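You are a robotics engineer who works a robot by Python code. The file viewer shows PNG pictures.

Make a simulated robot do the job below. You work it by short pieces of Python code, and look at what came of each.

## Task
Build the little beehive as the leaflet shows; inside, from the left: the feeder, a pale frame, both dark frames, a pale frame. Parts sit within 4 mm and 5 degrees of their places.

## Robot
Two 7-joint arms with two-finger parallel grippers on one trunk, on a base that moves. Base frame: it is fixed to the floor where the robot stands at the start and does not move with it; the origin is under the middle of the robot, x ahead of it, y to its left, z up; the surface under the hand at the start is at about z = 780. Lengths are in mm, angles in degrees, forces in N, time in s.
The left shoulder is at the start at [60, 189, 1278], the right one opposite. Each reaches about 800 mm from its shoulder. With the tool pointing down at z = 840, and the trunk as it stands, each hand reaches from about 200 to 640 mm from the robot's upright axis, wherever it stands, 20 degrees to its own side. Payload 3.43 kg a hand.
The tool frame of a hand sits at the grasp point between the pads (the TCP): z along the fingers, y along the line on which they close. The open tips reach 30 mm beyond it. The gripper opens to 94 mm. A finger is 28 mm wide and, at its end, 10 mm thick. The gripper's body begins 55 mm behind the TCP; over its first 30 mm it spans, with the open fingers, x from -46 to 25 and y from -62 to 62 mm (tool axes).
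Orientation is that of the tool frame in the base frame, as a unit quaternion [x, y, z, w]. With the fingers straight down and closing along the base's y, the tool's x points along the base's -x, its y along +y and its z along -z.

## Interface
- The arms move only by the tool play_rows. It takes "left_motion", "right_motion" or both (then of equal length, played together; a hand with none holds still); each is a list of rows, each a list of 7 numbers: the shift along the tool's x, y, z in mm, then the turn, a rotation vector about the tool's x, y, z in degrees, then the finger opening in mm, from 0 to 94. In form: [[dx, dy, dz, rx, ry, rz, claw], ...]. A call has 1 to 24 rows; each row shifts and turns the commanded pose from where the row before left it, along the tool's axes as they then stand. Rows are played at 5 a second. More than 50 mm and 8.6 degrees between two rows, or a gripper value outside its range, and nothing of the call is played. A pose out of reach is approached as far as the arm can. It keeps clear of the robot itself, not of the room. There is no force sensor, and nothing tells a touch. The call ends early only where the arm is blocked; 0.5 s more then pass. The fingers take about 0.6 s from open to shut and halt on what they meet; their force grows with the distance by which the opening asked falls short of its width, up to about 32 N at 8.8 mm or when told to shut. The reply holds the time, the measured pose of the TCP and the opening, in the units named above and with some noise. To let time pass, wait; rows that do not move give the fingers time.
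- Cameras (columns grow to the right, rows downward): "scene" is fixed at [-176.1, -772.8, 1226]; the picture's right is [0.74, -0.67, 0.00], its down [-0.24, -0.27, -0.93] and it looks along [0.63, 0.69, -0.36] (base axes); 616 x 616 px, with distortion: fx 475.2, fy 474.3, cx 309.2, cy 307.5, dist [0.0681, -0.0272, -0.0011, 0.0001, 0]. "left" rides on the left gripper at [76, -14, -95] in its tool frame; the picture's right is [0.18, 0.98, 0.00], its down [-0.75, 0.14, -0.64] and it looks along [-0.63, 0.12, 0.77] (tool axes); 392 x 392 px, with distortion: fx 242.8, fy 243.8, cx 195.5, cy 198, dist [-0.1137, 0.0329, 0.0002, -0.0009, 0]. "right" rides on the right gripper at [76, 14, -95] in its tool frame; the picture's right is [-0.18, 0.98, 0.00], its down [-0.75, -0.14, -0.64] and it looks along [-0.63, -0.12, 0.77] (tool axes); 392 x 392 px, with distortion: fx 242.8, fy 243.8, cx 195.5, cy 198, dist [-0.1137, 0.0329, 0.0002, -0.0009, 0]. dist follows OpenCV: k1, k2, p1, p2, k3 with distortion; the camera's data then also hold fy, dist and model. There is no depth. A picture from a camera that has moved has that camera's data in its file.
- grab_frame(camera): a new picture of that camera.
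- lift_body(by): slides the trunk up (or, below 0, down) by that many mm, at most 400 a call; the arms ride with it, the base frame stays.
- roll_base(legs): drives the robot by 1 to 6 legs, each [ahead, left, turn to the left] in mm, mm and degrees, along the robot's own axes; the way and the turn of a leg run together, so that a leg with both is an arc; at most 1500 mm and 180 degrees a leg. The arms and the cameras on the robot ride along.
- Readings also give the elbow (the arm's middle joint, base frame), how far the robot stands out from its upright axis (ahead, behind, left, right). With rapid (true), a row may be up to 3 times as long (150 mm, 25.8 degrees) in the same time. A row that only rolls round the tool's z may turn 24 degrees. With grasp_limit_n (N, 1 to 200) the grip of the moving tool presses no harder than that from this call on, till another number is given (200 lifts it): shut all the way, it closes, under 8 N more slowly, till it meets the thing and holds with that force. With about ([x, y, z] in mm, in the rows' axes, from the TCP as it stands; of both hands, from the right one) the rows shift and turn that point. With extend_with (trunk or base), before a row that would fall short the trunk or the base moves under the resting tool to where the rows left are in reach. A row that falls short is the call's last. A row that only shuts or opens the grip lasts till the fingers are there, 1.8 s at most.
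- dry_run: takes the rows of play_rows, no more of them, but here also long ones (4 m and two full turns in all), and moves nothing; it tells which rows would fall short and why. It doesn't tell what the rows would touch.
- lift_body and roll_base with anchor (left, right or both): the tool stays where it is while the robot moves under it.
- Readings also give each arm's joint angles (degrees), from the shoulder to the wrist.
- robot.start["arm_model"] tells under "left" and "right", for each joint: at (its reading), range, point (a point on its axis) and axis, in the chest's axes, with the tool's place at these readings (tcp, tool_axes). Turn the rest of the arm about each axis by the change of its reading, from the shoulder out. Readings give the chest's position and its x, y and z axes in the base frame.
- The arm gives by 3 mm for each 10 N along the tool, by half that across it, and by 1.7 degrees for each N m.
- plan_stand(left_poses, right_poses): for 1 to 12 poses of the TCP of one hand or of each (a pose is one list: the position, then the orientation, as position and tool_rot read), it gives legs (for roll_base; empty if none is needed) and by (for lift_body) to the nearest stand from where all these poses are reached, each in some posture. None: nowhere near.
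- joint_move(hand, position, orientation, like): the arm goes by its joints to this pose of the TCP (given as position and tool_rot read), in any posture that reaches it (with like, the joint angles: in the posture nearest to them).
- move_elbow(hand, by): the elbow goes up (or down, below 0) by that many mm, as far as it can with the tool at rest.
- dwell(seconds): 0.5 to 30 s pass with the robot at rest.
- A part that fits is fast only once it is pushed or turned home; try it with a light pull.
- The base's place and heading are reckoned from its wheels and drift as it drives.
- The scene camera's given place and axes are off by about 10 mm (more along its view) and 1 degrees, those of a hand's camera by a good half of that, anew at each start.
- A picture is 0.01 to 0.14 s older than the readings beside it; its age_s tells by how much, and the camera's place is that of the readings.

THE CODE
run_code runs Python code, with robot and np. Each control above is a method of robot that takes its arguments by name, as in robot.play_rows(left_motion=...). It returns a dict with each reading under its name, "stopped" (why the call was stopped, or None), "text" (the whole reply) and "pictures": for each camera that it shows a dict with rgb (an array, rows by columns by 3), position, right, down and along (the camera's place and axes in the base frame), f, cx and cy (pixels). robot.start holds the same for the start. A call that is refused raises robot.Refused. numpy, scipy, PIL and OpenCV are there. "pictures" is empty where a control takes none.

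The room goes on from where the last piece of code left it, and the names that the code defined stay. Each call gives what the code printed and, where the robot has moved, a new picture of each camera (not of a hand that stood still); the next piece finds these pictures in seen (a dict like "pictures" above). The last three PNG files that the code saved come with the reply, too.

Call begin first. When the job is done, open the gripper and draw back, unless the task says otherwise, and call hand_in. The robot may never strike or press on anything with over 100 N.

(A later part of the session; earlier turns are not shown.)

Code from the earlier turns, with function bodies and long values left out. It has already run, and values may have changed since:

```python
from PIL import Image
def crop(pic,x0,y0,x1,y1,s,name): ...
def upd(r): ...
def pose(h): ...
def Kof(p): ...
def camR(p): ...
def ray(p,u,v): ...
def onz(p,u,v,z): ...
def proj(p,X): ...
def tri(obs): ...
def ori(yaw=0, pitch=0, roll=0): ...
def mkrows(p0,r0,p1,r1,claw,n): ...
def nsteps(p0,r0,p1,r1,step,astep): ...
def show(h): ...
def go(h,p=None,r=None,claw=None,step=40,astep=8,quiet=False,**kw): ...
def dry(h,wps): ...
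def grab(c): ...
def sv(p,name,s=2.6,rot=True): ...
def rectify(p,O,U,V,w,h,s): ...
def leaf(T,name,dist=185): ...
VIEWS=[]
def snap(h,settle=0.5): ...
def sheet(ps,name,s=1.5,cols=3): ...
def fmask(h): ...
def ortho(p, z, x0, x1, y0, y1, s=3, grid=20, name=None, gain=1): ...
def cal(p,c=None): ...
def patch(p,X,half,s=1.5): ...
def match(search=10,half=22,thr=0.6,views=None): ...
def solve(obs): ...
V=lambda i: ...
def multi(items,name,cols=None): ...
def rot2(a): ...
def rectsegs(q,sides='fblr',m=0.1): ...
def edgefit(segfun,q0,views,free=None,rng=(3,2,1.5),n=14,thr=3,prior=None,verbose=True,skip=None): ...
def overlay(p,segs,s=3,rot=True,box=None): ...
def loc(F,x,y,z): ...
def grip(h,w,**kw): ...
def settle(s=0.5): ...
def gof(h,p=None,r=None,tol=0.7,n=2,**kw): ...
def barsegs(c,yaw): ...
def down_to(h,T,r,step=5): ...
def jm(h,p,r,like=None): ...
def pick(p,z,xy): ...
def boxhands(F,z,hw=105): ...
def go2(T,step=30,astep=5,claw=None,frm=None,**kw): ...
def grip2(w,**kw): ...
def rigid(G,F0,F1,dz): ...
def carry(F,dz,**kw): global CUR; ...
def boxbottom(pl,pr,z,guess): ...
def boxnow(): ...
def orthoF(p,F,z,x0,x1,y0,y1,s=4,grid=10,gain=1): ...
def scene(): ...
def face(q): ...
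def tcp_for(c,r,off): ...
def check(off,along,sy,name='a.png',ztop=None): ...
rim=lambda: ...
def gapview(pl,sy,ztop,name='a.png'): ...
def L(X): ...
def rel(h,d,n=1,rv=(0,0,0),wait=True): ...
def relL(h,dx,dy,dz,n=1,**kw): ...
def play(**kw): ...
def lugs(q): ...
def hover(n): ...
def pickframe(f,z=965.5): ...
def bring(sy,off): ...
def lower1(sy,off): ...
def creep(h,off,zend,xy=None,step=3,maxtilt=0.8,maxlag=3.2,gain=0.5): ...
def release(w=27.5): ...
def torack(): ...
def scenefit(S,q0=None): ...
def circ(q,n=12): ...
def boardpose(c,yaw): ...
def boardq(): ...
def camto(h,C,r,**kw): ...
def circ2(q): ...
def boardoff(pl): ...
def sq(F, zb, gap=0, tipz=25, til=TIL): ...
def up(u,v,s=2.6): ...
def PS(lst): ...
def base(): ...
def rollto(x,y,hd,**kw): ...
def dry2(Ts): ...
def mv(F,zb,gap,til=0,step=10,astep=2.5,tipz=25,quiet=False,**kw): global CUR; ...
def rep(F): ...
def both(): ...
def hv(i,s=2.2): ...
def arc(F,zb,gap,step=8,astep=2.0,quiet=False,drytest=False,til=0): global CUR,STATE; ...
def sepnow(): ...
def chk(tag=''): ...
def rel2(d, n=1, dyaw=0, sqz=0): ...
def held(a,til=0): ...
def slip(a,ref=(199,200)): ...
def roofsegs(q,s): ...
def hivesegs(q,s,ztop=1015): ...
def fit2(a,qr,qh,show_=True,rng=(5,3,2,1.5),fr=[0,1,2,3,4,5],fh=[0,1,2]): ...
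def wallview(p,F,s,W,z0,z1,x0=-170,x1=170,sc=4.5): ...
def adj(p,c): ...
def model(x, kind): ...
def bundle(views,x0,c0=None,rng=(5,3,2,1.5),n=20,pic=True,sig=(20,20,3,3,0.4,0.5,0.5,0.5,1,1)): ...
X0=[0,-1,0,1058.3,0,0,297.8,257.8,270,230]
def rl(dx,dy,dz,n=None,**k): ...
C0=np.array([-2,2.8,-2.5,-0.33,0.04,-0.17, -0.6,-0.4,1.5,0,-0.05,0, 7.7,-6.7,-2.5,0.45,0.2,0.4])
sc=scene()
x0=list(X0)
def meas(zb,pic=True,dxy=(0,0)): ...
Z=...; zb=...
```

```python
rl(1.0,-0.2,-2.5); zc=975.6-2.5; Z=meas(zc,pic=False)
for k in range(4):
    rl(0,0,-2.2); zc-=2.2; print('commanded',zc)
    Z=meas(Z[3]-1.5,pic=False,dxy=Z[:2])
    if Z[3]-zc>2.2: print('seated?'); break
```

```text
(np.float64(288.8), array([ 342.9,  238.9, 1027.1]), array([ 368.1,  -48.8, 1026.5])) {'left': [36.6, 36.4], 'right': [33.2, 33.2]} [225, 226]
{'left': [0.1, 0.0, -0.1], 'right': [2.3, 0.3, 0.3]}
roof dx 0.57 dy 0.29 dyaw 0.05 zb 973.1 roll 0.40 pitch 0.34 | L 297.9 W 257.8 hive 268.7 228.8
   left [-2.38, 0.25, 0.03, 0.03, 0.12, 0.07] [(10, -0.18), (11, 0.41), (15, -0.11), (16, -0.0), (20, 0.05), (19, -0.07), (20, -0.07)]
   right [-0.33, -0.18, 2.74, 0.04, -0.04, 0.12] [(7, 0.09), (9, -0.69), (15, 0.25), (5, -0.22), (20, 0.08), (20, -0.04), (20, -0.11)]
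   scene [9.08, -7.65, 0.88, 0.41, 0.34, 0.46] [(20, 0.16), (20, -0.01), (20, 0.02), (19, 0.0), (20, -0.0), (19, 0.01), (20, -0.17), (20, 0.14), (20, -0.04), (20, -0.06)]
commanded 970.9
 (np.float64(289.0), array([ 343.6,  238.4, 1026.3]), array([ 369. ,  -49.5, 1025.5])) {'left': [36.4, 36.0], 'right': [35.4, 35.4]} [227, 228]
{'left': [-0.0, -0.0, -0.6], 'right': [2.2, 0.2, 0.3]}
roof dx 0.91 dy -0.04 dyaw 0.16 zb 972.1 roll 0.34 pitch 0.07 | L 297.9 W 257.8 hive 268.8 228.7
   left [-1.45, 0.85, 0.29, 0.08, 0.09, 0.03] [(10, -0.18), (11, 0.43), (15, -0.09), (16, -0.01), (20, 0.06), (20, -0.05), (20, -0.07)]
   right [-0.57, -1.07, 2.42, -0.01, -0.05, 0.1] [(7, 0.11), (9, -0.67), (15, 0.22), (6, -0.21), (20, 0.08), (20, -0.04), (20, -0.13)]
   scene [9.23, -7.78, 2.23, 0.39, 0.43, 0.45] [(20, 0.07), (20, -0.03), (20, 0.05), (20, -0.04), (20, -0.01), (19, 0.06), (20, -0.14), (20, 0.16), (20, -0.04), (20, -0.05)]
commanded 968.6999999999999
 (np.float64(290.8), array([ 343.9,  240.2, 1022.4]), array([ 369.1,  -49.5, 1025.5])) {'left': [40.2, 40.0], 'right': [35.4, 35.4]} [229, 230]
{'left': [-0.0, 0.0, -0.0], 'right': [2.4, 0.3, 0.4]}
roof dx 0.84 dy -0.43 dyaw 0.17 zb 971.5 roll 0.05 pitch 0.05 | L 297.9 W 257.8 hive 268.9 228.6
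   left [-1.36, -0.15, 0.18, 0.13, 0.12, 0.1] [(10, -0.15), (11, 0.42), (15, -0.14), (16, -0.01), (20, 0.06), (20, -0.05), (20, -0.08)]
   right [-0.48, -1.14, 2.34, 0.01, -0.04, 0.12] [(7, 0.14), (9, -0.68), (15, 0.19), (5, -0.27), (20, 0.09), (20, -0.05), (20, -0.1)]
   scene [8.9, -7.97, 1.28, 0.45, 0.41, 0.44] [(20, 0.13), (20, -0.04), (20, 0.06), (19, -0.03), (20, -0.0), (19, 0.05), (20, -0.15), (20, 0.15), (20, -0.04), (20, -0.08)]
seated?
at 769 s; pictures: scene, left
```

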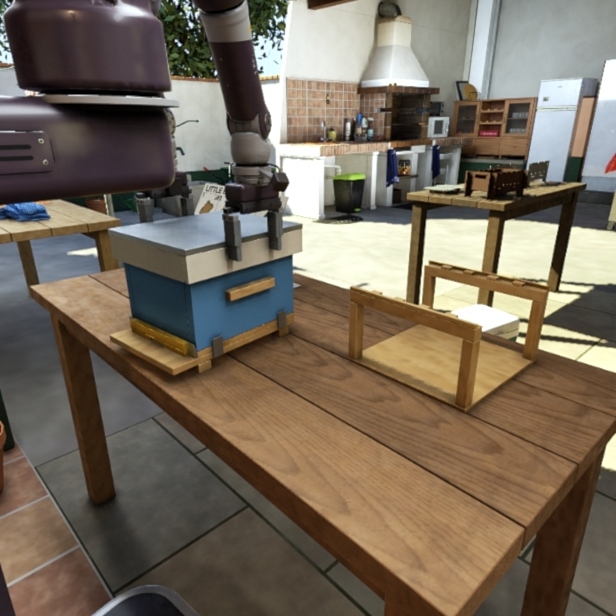

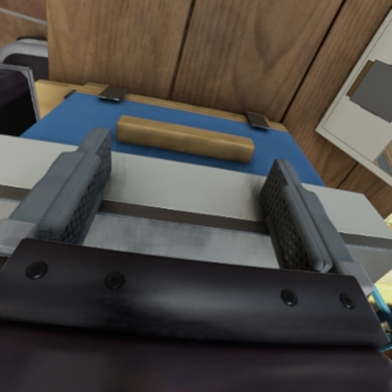

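```python
rel2([0,0,0.8],5,sqz=-5); a=chk('eased'); print(slip(a))
rel2([0,0,0],5,sqz=-5); a=chk('free'); print(slip(a))
rel2([0,0,0],4,sqz=-15); a=chk('clear')
rel2([0,0,70],4,sqz=-10); a=chk('up')
sc=scene(); x0=list(X0); x0[0:6]=[0.5,0,0,971,0,0]; x0[8:]=[269,229.3]
Z=bundle([V(a[0]),V(a[1]),sc],x0,c0=np.r_[np.zeros(12),C0[12:]],rng=(4,3.5,3,2,1.5))
```

```text
eased (np.float64(291.1), array([ 341.7,  240.5, 1026. ]), array([ 369.4,  -49.3, 1025.3])) {'left': [39.0, 39.0], 'right': [33.2, 33.0]} [231, 232]
{'left': [1.7, 1.4, -1.4], 'right': [12.0, -0.2, 0.1]}
free (np.float64(296.6), array([ 343. ,  243.2, 1025.2]), array([ 369.8,  -52.2, 1027. ])) {'left': [41.2, 41.6], 'right': [37.4, 37.6]} [233, 234]
{'left': [-4.0, -4.7, -11.3], 'right': [27.8, -3.5, -3.6]}
clear (np.float64(328.0), array([ 339.5,  258. , 1026.9]), array([ 371.2,  -68.5, 1025.7])) {'left': [51.8, 52.0], 'right': [53.2, 53.2]} [235, 236]
up (np.float64(349.6), array([ 338.3,  269.8, 1099.2]), array([ 372.6,  -78.1, 1095.1])) {'left': [53.6, 58.2], 'right': [58.8, 52.6]} [237, 238]
roof dx 0.44 dy -0.64 dyaw 0.43 zb 971.4 roll -0.02 pitch -0.08 | L 297.8 W 257.9 hive 268.8 228.4
   left [-2.96, -0.56, -0.17, 0.03, 0.11, 0.05] [(11, -0.13), (10, 0.2), (16, -0.0), (20, -0.01), (13, 0.04), (20, -0.03), (20, -0.07)]
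   right [-0.7, 0.01, 1.74, -0.02, -0.12, 0.09] [(10, 0.19), (11, -0.3), (14, 0.06), (20, -0.04), (20, 0.11), (20, -0.05), (20, -0.09)]
   scene [8.37, -7.42, 1.01, 0.38, 0.29, 0.44] [(20, 0.07), (20, -0.03), (20, 0.06), (20, -0.03), (20, 0.01), (19, 0.02), (20, -0.1), (20, 0.13), (20, -0.02), (20, -0.05)]
at 777 s; pictures: scene, right, left, a.png, b.png
```

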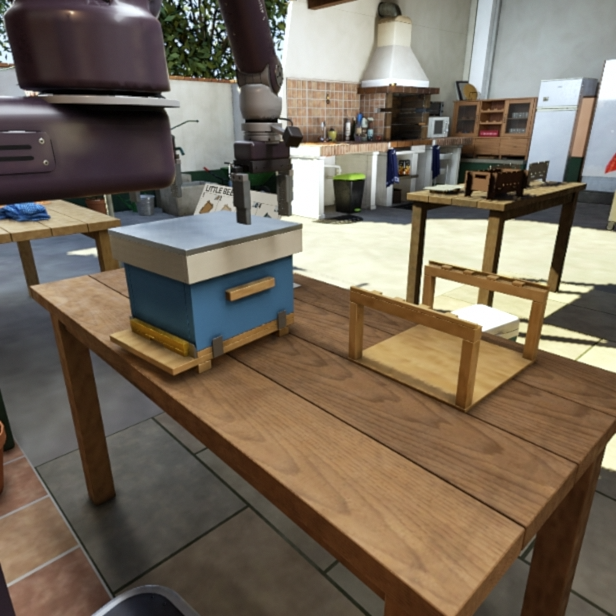

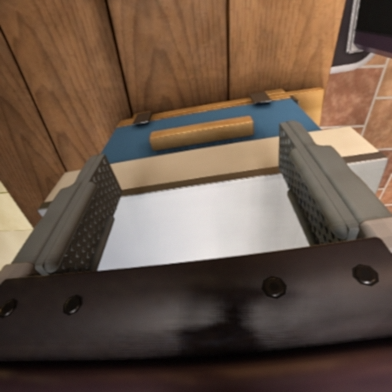

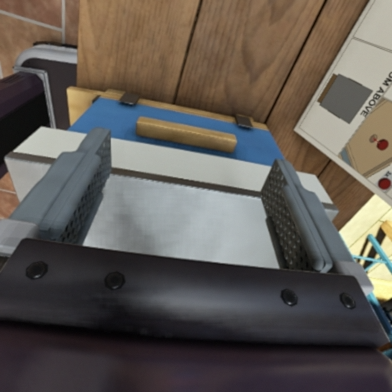

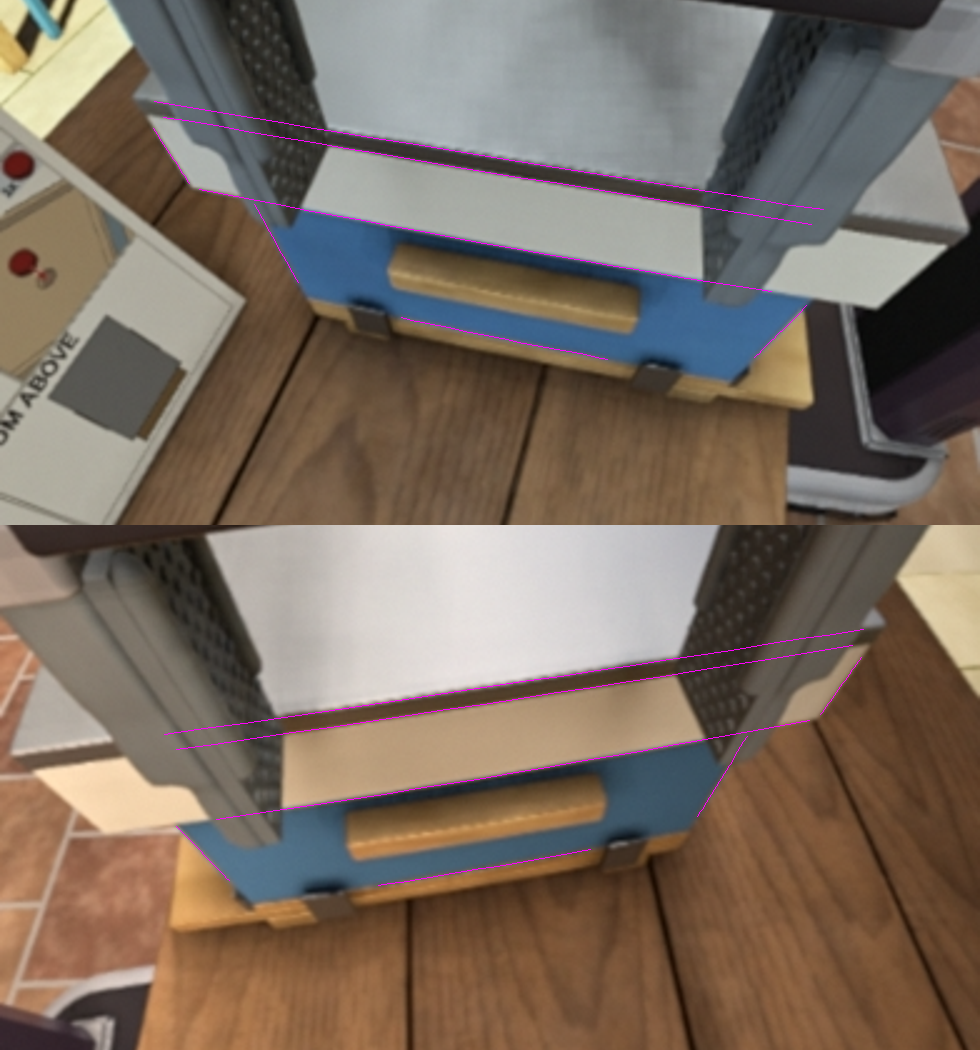

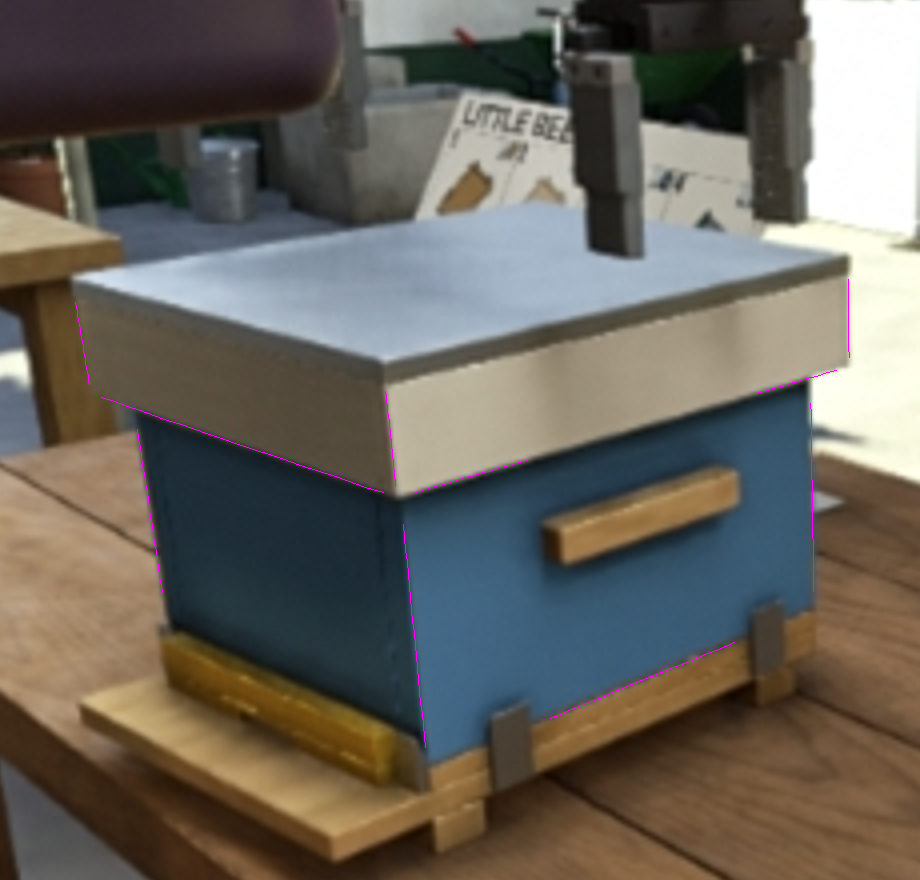

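```python
T={'left':(np.array([290,370,1130.]),ori(-70,0)),'right':(np.array([330,-260,1130.]),ori(80,0))}
dry2([T]); go2(T,step=25); settle(2); show('left'); show('right')
a=both(); sc=scene(); crop(sc,90,190,320,390,4.5,'a.png')
multi([Image.fromarray(VIEWS[i]['rgb'].astype(np.uint8)).resize((784,784),Image.BICUBIC).rotate(180) for i in a],'b.png',2)
```

```text
every row is in reach
left [ 290.8  367.  1127. ] z [-0.001, 0.006, -1.0] y [0.938, 0.345, 0.001] w 94.2 j [35.8, 35.5, 19.8, 91.7, -0.4, 32.8, -112.2] t 781.3
right [ 330.2 -258.5 1130.8] z [0.003, -0.0, -1.0] y [-0.985, 0.173, -0.003] w 93.9 j [0.4, -4.3, 64.8, 90.2, 0.3, 29.1, -74.0] t 781.3
view 239 left [ 290.8  367.  1127. ]
view 240 right [ 330.2 -258.5 1130.8]
at 781 s; pictures: scene, right, left, a.png, b.png
```

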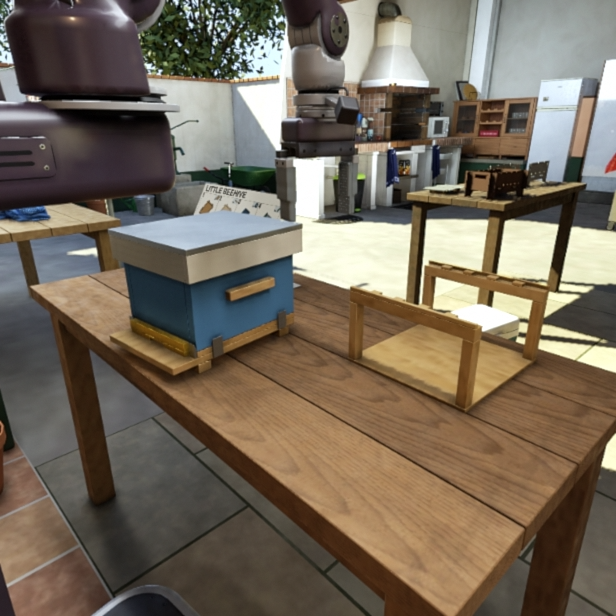

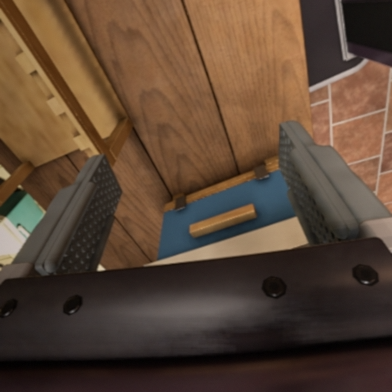

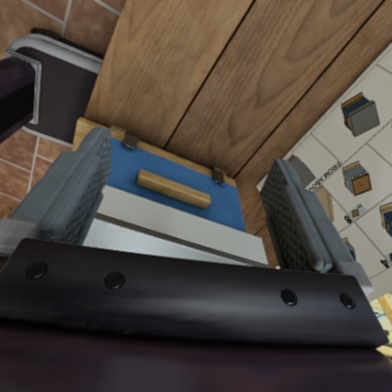

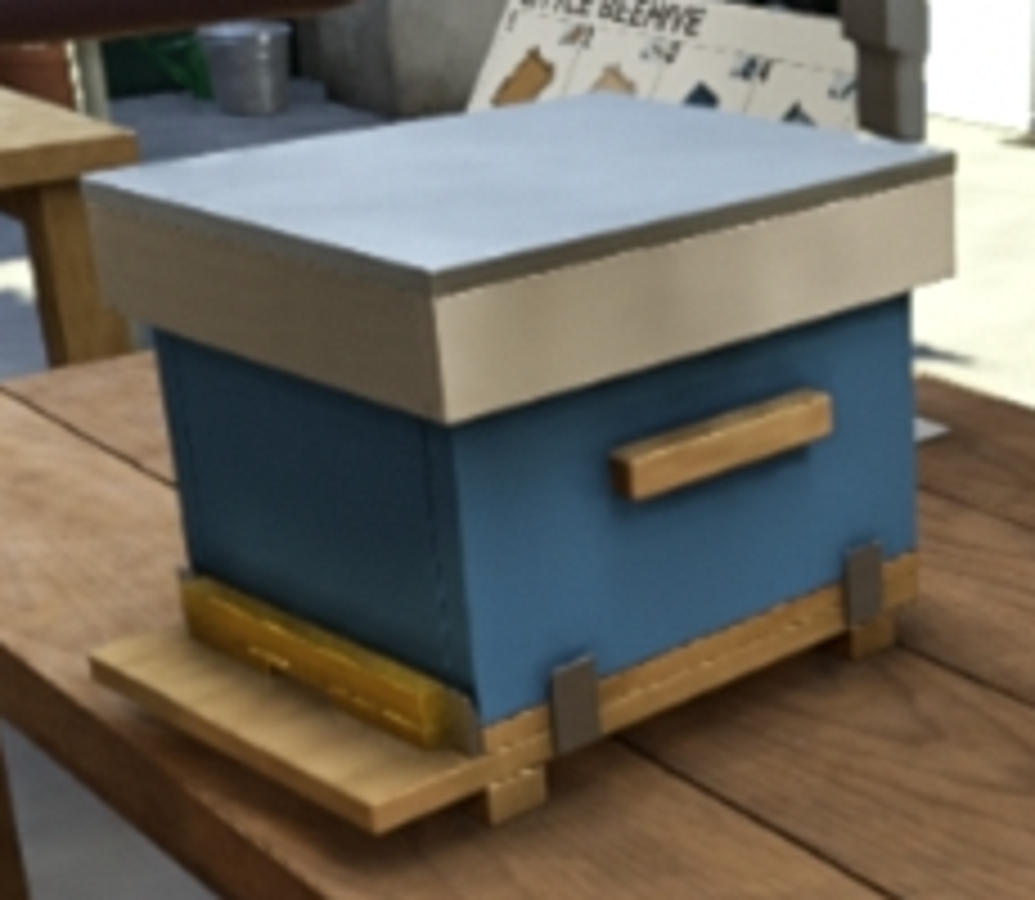

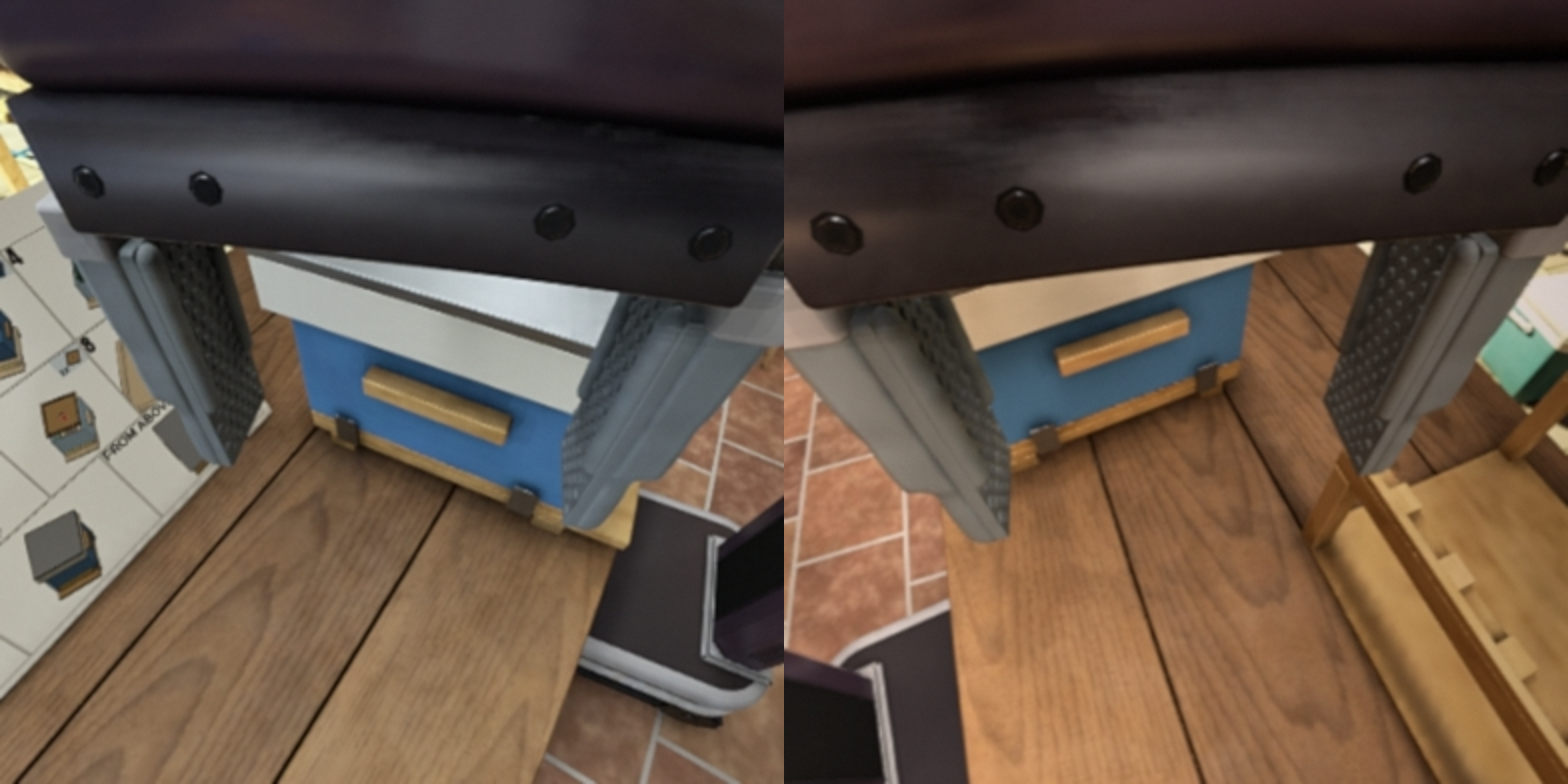

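Request:
hand_in()

```text
Handed in.
```

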